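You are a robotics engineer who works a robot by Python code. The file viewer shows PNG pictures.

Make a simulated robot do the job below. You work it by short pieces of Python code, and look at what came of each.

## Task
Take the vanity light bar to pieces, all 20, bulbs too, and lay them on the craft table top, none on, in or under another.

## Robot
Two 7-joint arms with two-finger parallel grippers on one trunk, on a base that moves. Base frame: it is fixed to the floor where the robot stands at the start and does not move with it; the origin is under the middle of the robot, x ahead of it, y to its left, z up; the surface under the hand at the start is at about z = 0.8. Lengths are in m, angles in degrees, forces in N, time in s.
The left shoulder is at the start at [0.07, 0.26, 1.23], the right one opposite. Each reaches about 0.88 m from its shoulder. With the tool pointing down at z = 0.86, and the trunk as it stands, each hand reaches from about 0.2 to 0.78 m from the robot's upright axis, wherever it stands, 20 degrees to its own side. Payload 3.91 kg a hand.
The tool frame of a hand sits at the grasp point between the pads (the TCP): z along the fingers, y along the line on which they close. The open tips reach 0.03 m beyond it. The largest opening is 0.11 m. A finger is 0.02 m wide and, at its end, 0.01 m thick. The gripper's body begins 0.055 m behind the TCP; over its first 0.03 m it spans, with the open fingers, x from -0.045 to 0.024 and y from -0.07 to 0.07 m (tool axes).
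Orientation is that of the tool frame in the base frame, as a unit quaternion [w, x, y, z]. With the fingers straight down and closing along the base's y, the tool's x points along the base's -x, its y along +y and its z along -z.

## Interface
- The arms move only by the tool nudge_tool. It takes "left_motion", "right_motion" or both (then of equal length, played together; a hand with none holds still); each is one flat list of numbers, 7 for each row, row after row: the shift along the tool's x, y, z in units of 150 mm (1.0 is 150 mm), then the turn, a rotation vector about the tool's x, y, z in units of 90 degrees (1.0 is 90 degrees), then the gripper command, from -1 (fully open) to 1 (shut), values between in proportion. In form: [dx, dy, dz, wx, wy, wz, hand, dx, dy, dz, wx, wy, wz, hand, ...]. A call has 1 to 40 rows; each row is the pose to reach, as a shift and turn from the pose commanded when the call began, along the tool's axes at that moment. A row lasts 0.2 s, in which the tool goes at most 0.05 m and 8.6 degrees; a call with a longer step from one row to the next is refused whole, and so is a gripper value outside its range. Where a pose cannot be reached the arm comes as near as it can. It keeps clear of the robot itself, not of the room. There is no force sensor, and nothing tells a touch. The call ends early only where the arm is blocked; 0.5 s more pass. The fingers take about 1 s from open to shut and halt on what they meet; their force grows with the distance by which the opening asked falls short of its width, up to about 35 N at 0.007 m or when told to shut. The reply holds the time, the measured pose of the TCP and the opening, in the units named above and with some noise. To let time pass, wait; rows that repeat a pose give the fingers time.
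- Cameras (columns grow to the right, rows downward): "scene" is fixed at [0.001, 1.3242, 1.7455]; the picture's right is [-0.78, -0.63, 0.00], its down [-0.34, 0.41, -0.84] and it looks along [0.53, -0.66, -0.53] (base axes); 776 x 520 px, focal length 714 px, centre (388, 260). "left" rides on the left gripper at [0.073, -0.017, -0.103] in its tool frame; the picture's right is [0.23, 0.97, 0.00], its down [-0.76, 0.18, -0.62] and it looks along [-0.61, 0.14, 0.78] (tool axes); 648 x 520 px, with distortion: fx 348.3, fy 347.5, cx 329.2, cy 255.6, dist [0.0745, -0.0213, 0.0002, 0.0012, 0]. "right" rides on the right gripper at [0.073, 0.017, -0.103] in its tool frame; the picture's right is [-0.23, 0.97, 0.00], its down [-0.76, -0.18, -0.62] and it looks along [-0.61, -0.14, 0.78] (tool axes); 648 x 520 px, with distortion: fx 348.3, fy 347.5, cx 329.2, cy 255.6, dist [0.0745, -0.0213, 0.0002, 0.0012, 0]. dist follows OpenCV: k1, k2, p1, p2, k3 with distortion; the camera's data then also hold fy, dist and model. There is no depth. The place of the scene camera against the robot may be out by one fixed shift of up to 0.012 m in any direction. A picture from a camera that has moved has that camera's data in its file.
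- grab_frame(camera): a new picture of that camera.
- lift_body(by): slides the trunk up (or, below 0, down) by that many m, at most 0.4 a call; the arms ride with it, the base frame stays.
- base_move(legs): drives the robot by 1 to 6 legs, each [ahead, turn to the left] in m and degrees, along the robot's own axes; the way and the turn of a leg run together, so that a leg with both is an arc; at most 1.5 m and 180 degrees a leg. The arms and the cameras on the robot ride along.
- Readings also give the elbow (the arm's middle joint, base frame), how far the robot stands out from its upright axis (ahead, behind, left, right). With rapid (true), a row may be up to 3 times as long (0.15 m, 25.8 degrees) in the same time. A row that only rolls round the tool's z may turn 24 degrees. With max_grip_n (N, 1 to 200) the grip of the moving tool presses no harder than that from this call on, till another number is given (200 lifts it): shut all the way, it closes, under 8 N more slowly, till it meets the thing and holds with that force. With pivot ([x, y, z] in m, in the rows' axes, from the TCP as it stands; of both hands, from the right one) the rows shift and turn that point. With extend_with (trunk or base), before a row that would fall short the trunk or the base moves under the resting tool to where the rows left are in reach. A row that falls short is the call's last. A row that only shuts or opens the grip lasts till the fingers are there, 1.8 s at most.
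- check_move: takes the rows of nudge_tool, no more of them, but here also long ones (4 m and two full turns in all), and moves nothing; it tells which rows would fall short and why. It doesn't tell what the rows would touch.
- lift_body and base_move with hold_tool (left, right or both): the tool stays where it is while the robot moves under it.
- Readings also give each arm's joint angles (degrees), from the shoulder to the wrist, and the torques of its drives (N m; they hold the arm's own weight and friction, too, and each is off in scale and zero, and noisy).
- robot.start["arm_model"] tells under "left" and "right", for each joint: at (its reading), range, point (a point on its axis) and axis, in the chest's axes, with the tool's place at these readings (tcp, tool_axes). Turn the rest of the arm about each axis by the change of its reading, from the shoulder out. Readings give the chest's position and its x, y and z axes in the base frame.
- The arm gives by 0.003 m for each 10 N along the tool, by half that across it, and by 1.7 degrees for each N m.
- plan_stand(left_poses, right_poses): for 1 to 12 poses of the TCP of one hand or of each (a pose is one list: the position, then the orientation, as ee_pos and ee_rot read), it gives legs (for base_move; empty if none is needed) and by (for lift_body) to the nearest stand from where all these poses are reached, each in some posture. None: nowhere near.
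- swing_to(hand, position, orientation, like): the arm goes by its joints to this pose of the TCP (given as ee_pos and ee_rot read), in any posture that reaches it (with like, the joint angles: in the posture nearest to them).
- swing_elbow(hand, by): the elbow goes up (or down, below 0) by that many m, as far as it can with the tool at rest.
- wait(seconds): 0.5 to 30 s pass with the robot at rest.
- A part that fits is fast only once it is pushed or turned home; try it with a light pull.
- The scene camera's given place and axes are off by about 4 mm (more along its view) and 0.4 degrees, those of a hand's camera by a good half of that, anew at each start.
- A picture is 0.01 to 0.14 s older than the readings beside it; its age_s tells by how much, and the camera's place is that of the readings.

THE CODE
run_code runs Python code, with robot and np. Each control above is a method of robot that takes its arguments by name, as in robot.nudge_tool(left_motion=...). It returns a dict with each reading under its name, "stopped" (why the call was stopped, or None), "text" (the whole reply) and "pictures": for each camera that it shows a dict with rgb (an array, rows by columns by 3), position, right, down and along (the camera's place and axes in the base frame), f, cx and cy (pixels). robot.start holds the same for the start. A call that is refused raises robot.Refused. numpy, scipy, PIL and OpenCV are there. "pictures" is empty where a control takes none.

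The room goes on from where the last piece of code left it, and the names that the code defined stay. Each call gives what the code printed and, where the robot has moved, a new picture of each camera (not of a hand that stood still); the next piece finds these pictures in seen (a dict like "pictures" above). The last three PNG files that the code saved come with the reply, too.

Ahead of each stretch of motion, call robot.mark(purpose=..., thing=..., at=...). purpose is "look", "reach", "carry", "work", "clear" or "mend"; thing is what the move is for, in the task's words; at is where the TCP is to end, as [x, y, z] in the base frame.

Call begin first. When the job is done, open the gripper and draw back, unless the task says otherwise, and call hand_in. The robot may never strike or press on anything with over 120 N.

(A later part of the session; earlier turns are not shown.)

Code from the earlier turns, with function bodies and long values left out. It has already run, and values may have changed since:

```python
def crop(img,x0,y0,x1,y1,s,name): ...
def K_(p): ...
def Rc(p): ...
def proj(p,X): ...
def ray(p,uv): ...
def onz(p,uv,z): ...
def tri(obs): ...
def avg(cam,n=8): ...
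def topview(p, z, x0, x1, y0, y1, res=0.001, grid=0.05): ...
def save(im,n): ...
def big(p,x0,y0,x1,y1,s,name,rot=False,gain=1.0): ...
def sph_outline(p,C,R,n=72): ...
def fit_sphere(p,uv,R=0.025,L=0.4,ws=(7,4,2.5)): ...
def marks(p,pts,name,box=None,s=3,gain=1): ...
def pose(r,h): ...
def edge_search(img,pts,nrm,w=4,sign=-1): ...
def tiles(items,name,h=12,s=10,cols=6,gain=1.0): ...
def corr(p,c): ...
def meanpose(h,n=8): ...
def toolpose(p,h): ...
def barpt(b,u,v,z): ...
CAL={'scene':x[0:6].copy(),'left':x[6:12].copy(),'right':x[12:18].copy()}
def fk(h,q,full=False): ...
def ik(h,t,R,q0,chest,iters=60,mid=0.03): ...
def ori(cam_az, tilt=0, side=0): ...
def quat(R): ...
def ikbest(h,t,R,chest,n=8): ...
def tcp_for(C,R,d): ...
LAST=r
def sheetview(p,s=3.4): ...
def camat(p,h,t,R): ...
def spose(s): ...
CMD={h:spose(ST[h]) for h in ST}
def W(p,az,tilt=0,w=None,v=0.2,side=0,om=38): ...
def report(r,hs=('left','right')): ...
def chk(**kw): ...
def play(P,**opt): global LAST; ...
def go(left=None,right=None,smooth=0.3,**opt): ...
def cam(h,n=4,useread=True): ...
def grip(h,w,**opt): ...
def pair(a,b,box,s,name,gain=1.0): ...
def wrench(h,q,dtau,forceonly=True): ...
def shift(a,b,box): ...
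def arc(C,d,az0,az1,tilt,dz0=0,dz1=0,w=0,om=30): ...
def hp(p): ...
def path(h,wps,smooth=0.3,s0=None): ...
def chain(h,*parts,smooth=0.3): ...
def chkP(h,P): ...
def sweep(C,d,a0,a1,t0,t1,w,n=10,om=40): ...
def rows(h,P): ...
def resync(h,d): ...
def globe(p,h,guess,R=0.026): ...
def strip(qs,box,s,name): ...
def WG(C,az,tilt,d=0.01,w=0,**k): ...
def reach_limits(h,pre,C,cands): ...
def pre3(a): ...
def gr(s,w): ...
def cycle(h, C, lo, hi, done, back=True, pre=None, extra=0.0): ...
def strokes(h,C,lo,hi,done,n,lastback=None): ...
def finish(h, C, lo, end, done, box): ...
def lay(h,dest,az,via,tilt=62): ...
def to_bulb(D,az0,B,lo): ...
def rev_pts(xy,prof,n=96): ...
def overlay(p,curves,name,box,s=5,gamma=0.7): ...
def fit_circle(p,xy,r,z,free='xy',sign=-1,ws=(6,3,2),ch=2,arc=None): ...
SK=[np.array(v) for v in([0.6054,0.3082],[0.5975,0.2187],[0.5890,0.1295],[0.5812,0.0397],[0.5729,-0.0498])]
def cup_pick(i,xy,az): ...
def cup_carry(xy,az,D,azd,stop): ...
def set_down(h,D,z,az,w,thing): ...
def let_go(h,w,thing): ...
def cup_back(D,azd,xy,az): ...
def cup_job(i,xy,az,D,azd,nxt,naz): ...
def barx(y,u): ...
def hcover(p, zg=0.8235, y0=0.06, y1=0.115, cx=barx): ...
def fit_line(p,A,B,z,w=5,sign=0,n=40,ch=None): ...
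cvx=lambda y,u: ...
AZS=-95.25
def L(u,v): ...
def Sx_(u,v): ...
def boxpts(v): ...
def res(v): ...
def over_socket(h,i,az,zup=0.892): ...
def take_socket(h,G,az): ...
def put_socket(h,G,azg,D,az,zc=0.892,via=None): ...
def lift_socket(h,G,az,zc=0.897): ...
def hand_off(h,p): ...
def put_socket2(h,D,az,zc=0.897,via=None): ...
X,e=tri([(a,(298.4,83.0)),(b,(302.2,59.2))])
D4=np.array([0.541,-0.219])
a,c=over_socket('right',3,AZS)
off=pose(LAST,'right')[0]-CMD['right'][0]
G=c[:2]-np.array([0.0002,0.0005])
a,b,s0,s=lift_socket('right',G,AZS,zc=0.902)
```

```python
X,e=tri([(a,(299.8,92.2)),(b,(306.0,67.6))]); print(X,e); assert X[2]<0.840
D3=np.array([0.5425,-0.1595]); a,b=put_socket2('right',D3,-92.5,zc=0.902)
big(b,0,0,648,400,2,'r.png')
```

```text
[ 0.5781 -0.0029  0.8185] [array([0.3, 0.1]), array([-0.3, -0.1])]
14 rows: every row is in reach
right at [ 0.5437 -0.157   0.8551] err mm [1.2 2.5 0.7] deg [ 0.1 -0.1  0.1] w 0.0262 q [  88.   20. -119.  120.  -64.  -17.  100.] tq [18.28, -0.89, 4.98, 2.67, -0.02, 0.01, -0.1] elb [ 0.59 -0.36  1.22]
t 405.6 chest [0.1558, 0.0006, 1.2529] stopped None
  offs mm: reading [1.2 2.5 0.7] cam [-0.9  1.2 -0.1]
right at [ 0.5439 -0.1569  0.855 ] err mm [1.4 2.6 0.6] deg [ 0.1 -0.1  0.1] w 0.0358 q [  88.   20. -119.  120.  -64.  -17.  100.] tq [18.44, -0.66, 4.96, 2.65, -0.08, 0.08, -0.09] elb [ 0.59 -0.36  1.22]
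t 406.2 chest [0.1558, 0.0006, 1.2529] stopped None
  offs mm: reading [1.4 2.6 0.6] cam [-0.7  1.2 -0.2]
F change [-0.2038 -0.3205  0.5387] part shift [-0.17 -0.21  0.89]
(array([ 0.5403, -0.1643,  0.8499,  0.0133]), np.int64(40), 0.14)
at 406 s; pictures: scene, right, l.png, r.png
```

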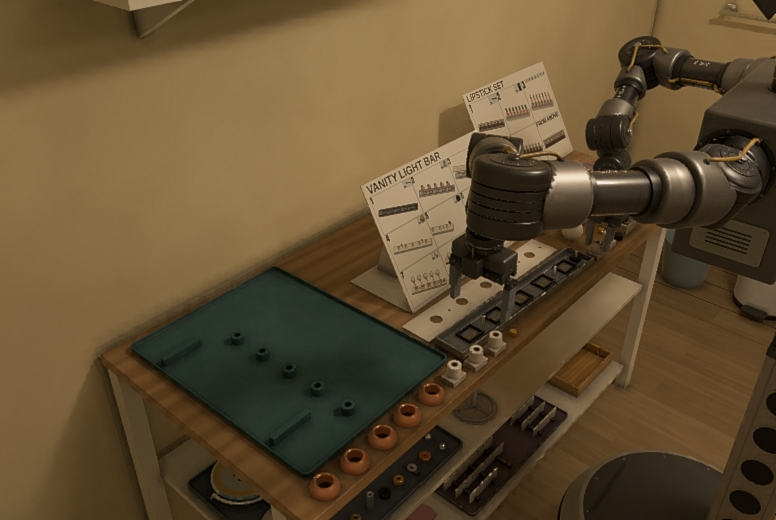

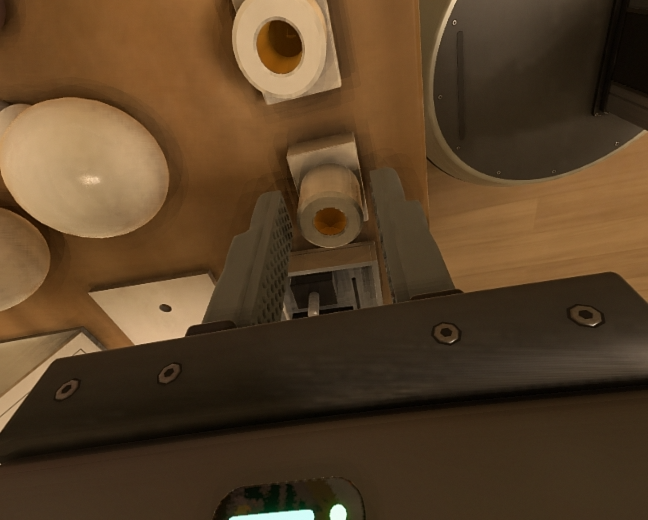

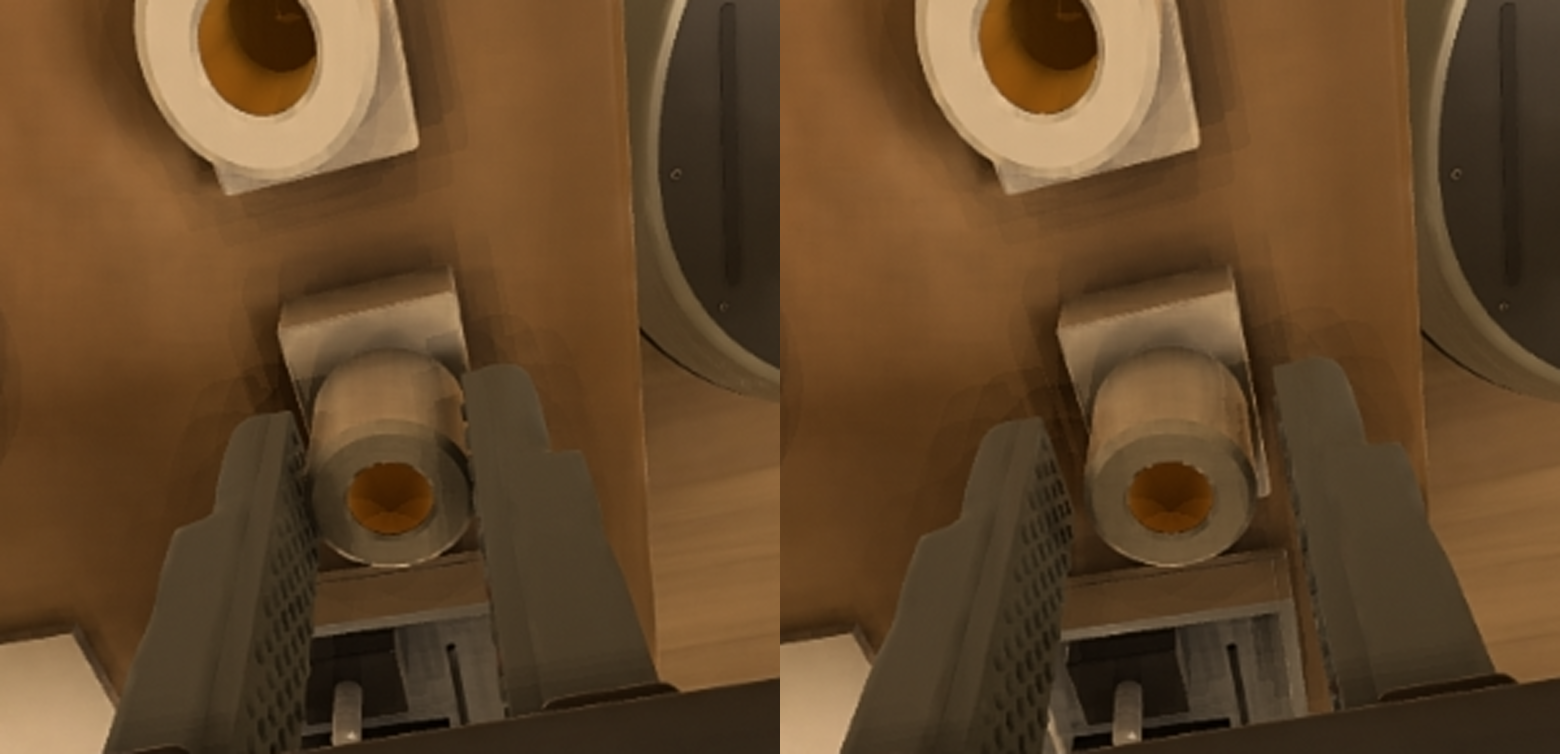

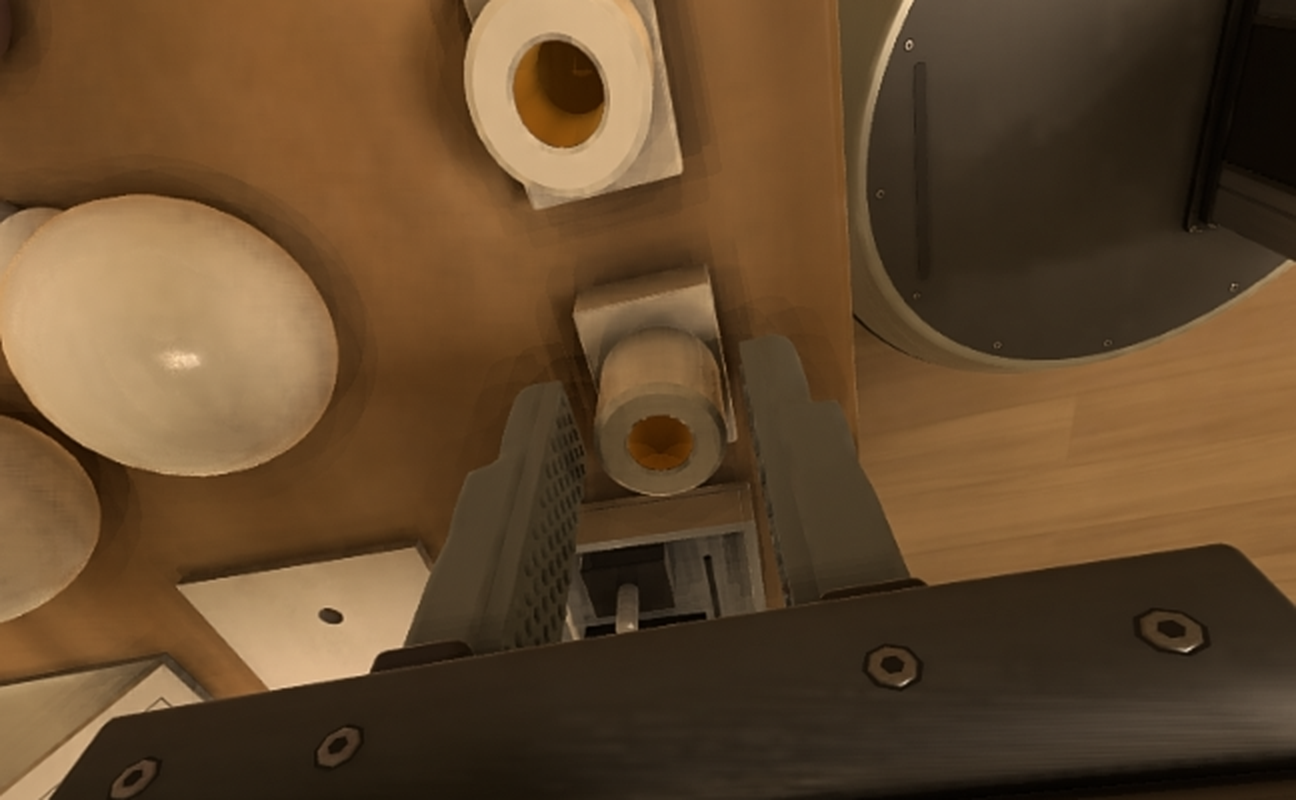

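```python
P=path('right',[W([*D3,0.885],-92.5,0,0.036,v=0.1),W([0.54,-0.19,0.94],-92.5,0,0.06,v=0.2),W([0.54,-0.33,1.01],-92,0,0.10,v=0.2)]); assert chkP('right',P)
robot.mark(purpose='clear',thing='socket',at=[0.54,-0.33,1.01]); play({'right':P})
a=cam('right'); l=cam('left'); s=avg('scene',8)
big(a,0,0,648,400,2,'r.png'); big(s,280,130,680,520,3,'s.png',gain=1.3); big(l,0,0,648,400,2,'l.png')
```

```text
9 rows: every row is in reach
right at [ 0.5411 -0.3307  1.0096] err mm [ 1.1 -0.7 -0.4] deg [ 0.2 -0.  -0.1] w 0.1002 q [ 114.   53. -117.  136.  -74.    4.   82.] tq [14.53, -4.61, 5.06, 0.6, -0.18, 0.01, -0.05] elb [ 0.46 -0.54  1.34]
t 408.5 chest [0.1563, 0.001, 1.2496] stopped None
  offs mm: reading [ 1.1 -0.7 -0.4] cam [ 0.2 -0.6  1.2]
  offs mm: reading [-1.3 -0.4 -0.9] cam [-1.9 -0.3 -1.4]
at 409 s; pictures: scene, right, r.png, s.png, l.png
```

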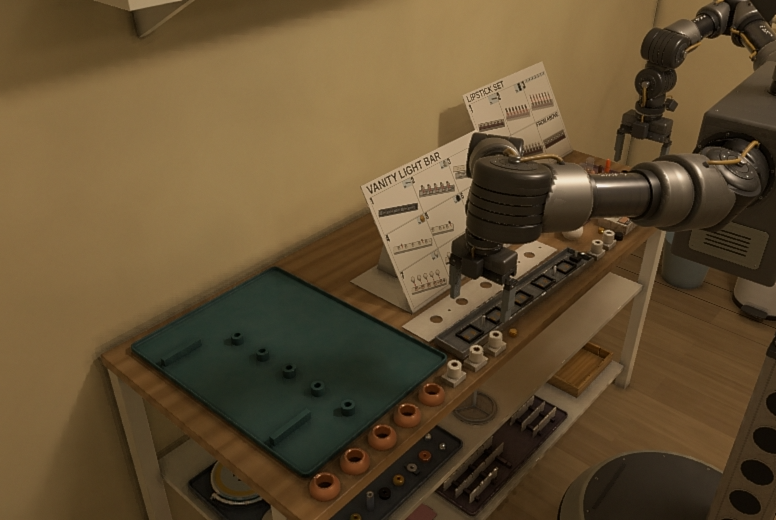

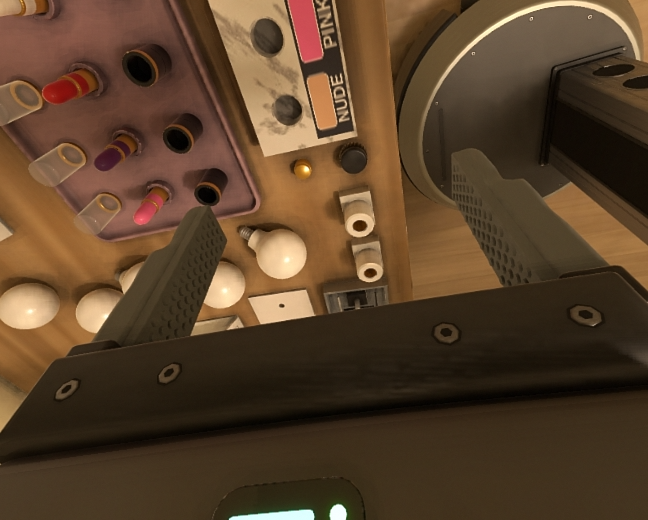

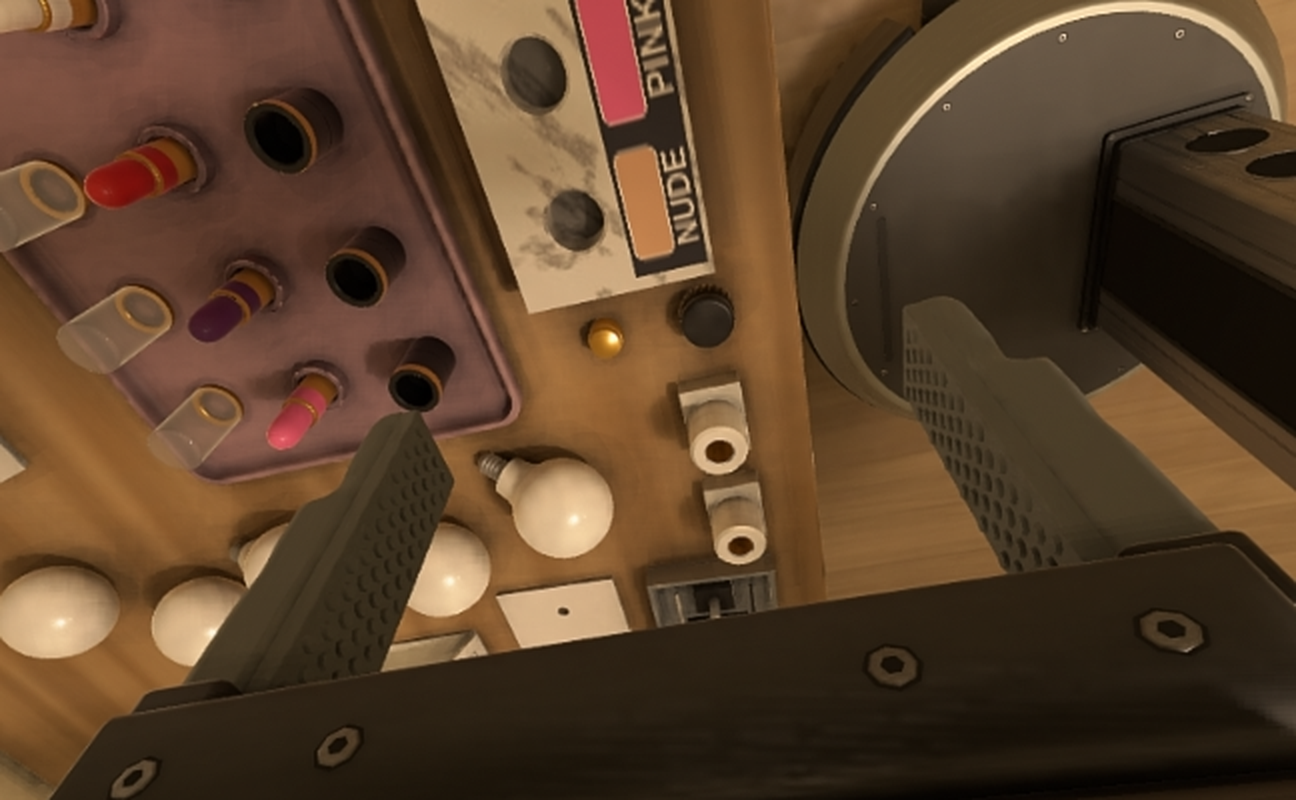

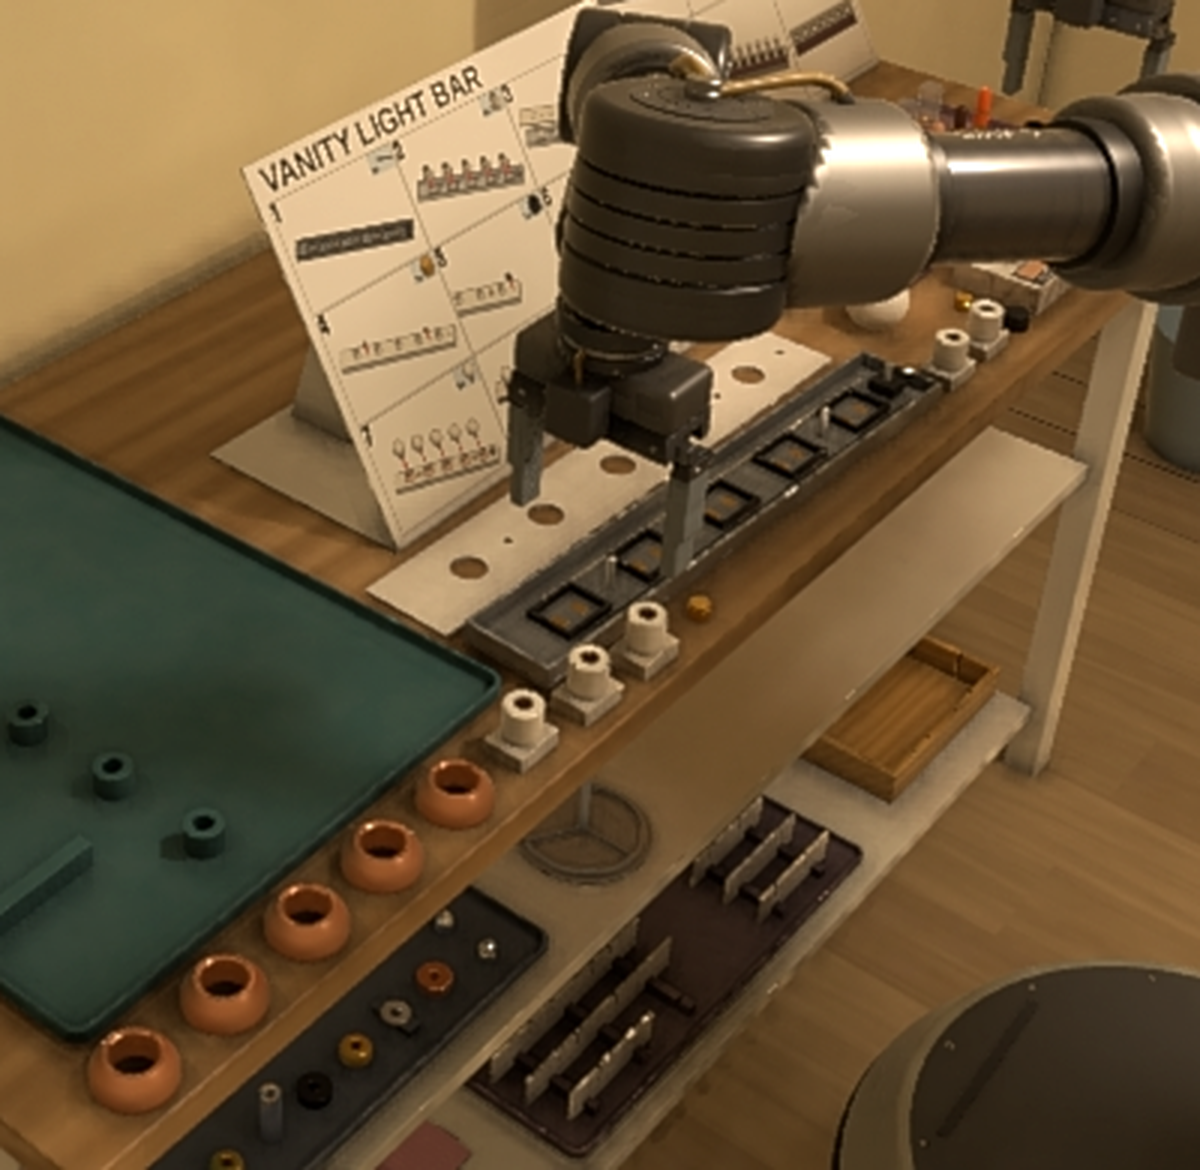

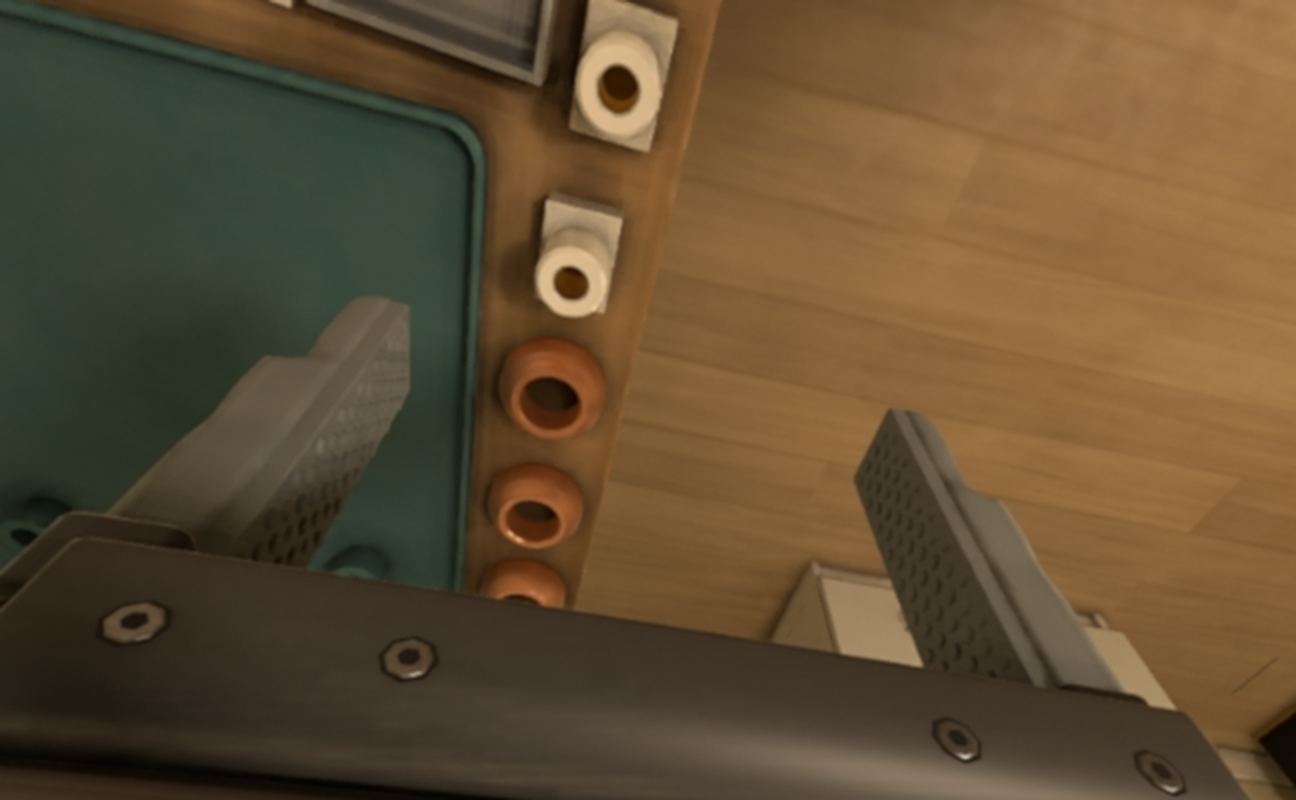

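```python
BU=[(0.929,-0.199),(0.857,-0.170),(0.7835,-0.193),(0.709,-0.172),(0.627,-0.196)]
cur=[]
for b_ in BU:
    C=np.r_[b_,0.826]; d=C-np.array(a['position']); d/=np.linalg.norm(d); u=np.cross(d,[0,0,1]); u/=np.linalg.norm(u); v=np.cross(d,u)
    t=np.linspace(0,2*np.pi,40); cur.append(C+0.026*(np.outer(np.cos(t),u)+np.outer(np.sin(t),v)))
overlay(a,cur,'r.png',(0,140,420,350),s=3.5,gamma=0.9)
st=robot.start['pictures']['scene']
pair(st,s,(90,50,680,520),1.35,'s.png',gain=1.3)
for nm,bx in dict(sheet=(365,175,450,260),tray=(140,280,400,460),lipsheet=(465,65,545,130)).items(): print(nm,shift(st,s,bx))
```

```text
sheet [-1.24 -0.49  0.97]
tray [0.21 0.1  0.87]
lipsheet [ 0.21 -0.02  0.18]
at 409 s; pictures: r.png, s.png
```

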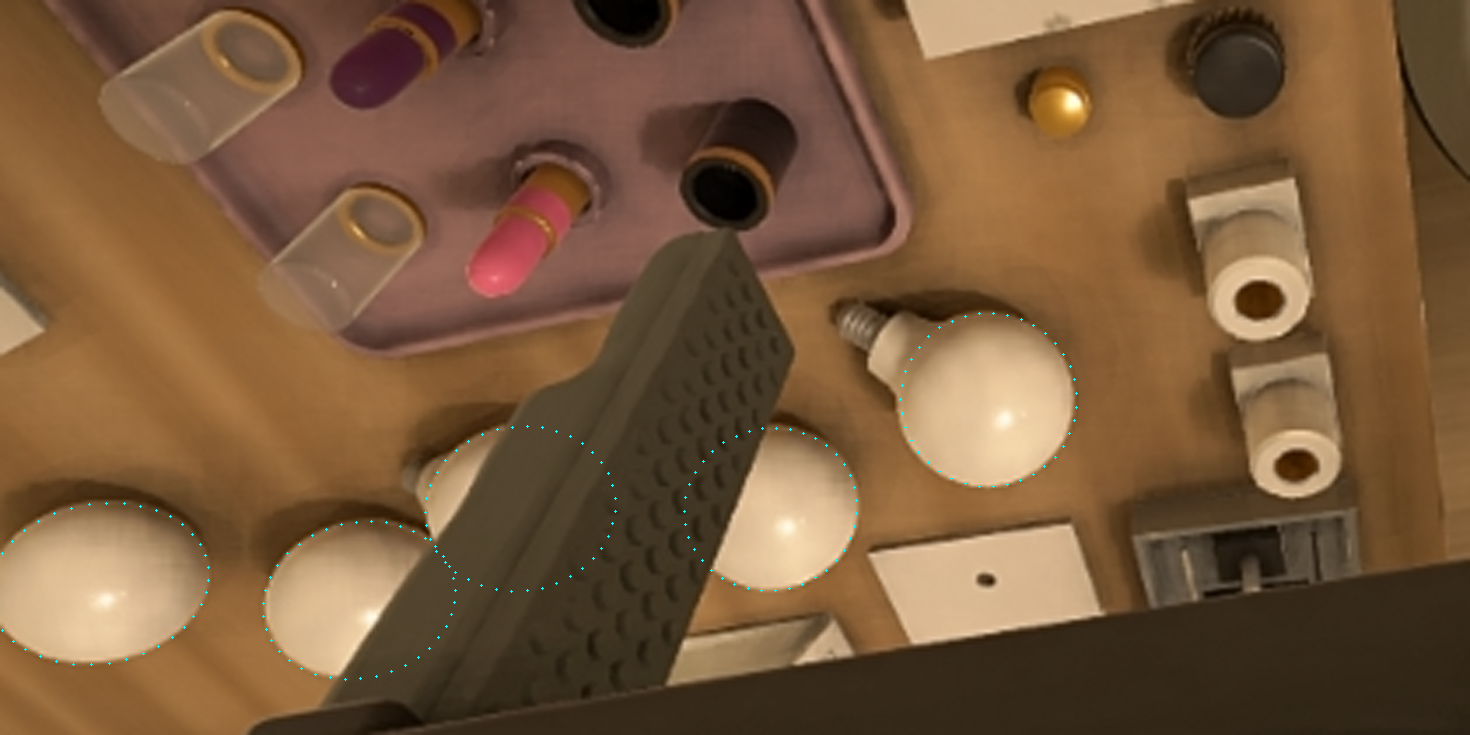

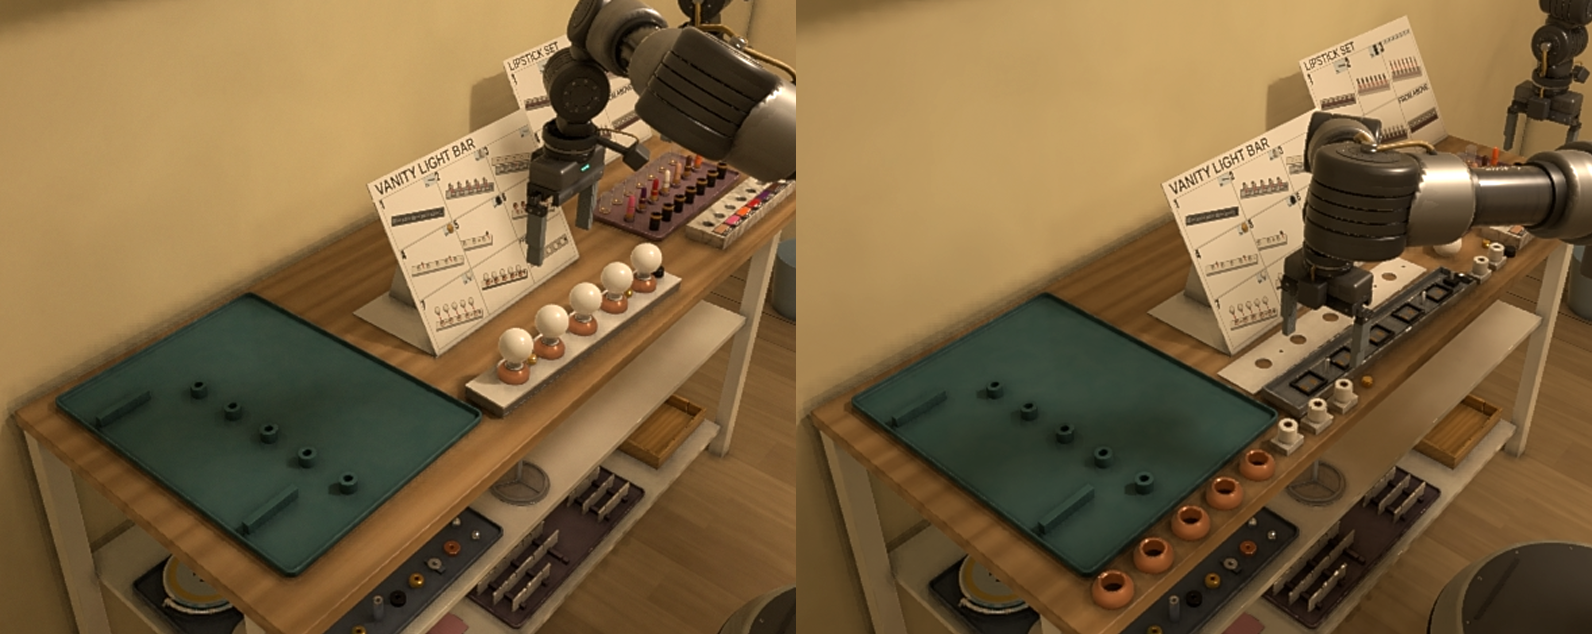

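```python
sc=corr(s,CAL['scene'])
for nm,bx,z in [('title',(365,170,420,205),1.05),('low',(405,268,445,312),0.83),('foot',(348,270,385,300),0.80),('tray',(140,280,400,460),0.8)]:
    d=shift(st,s,bx); uv=np.array([[(bx[0]+bx[2])/2,(bx[1]+bx[3])/2]])
    print(nm,d,np.round((onz(sc,uv+d[:2],z)-onz(sc,uv,z))[0]*1000,1))
pair(st,s,(340,160,480,330),5,'s.png',gain=1.3)
```

```text
title [-1.22 -0.48  0.96] [ 3.5 -0.1  0. ]
low [-1.36 -0.83  0.84] [ 4.3 -0.7  0. ]
foot [-0.91 -0.5   0.99] [ 3.  -0.2  0. ]
tray [0.21 0.1  0.87] [-0.5 -0.1  0. ]
at 409 s; pictures: s.png
```

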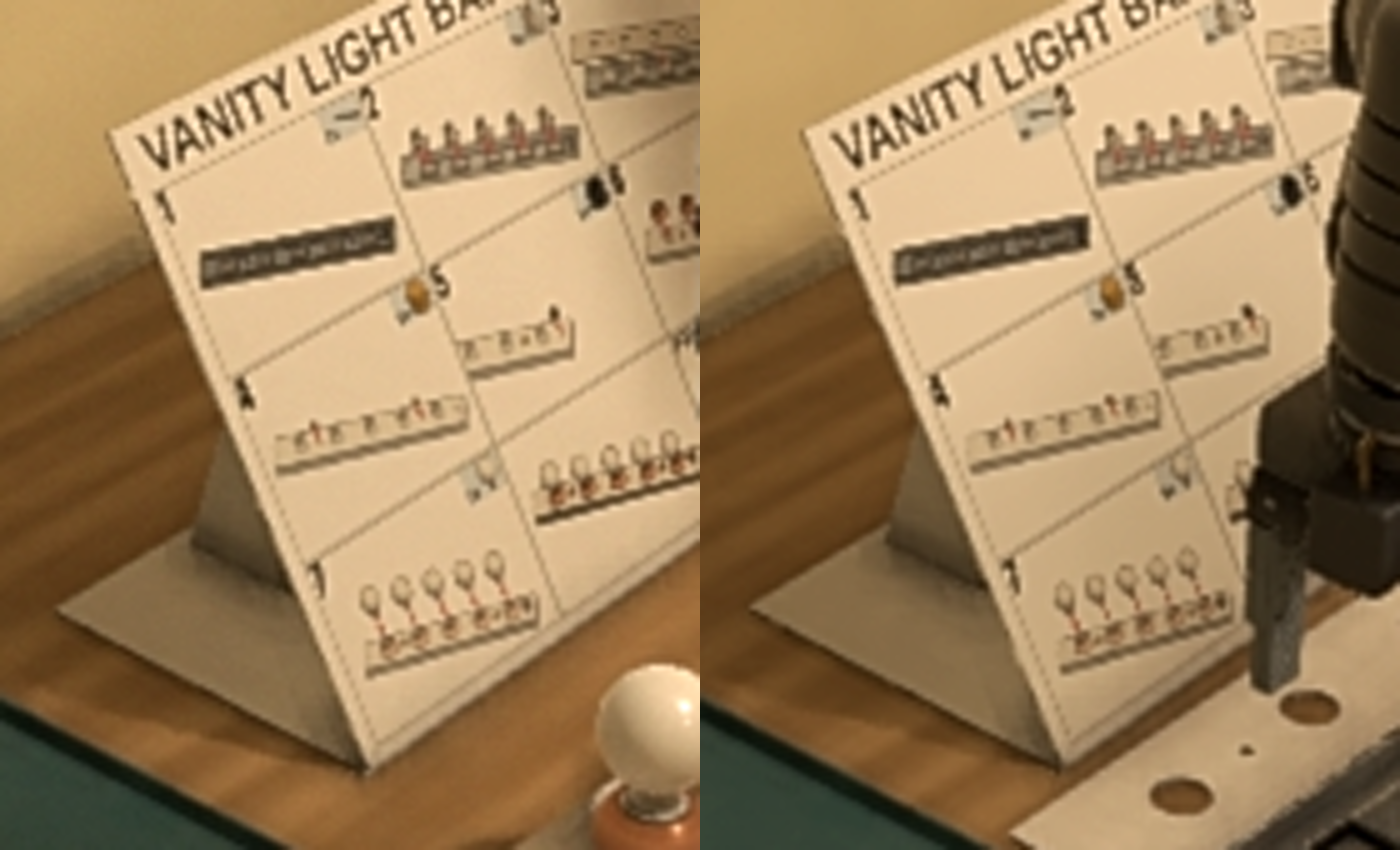

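Request:
hand_in()

```text
Handed in.
```

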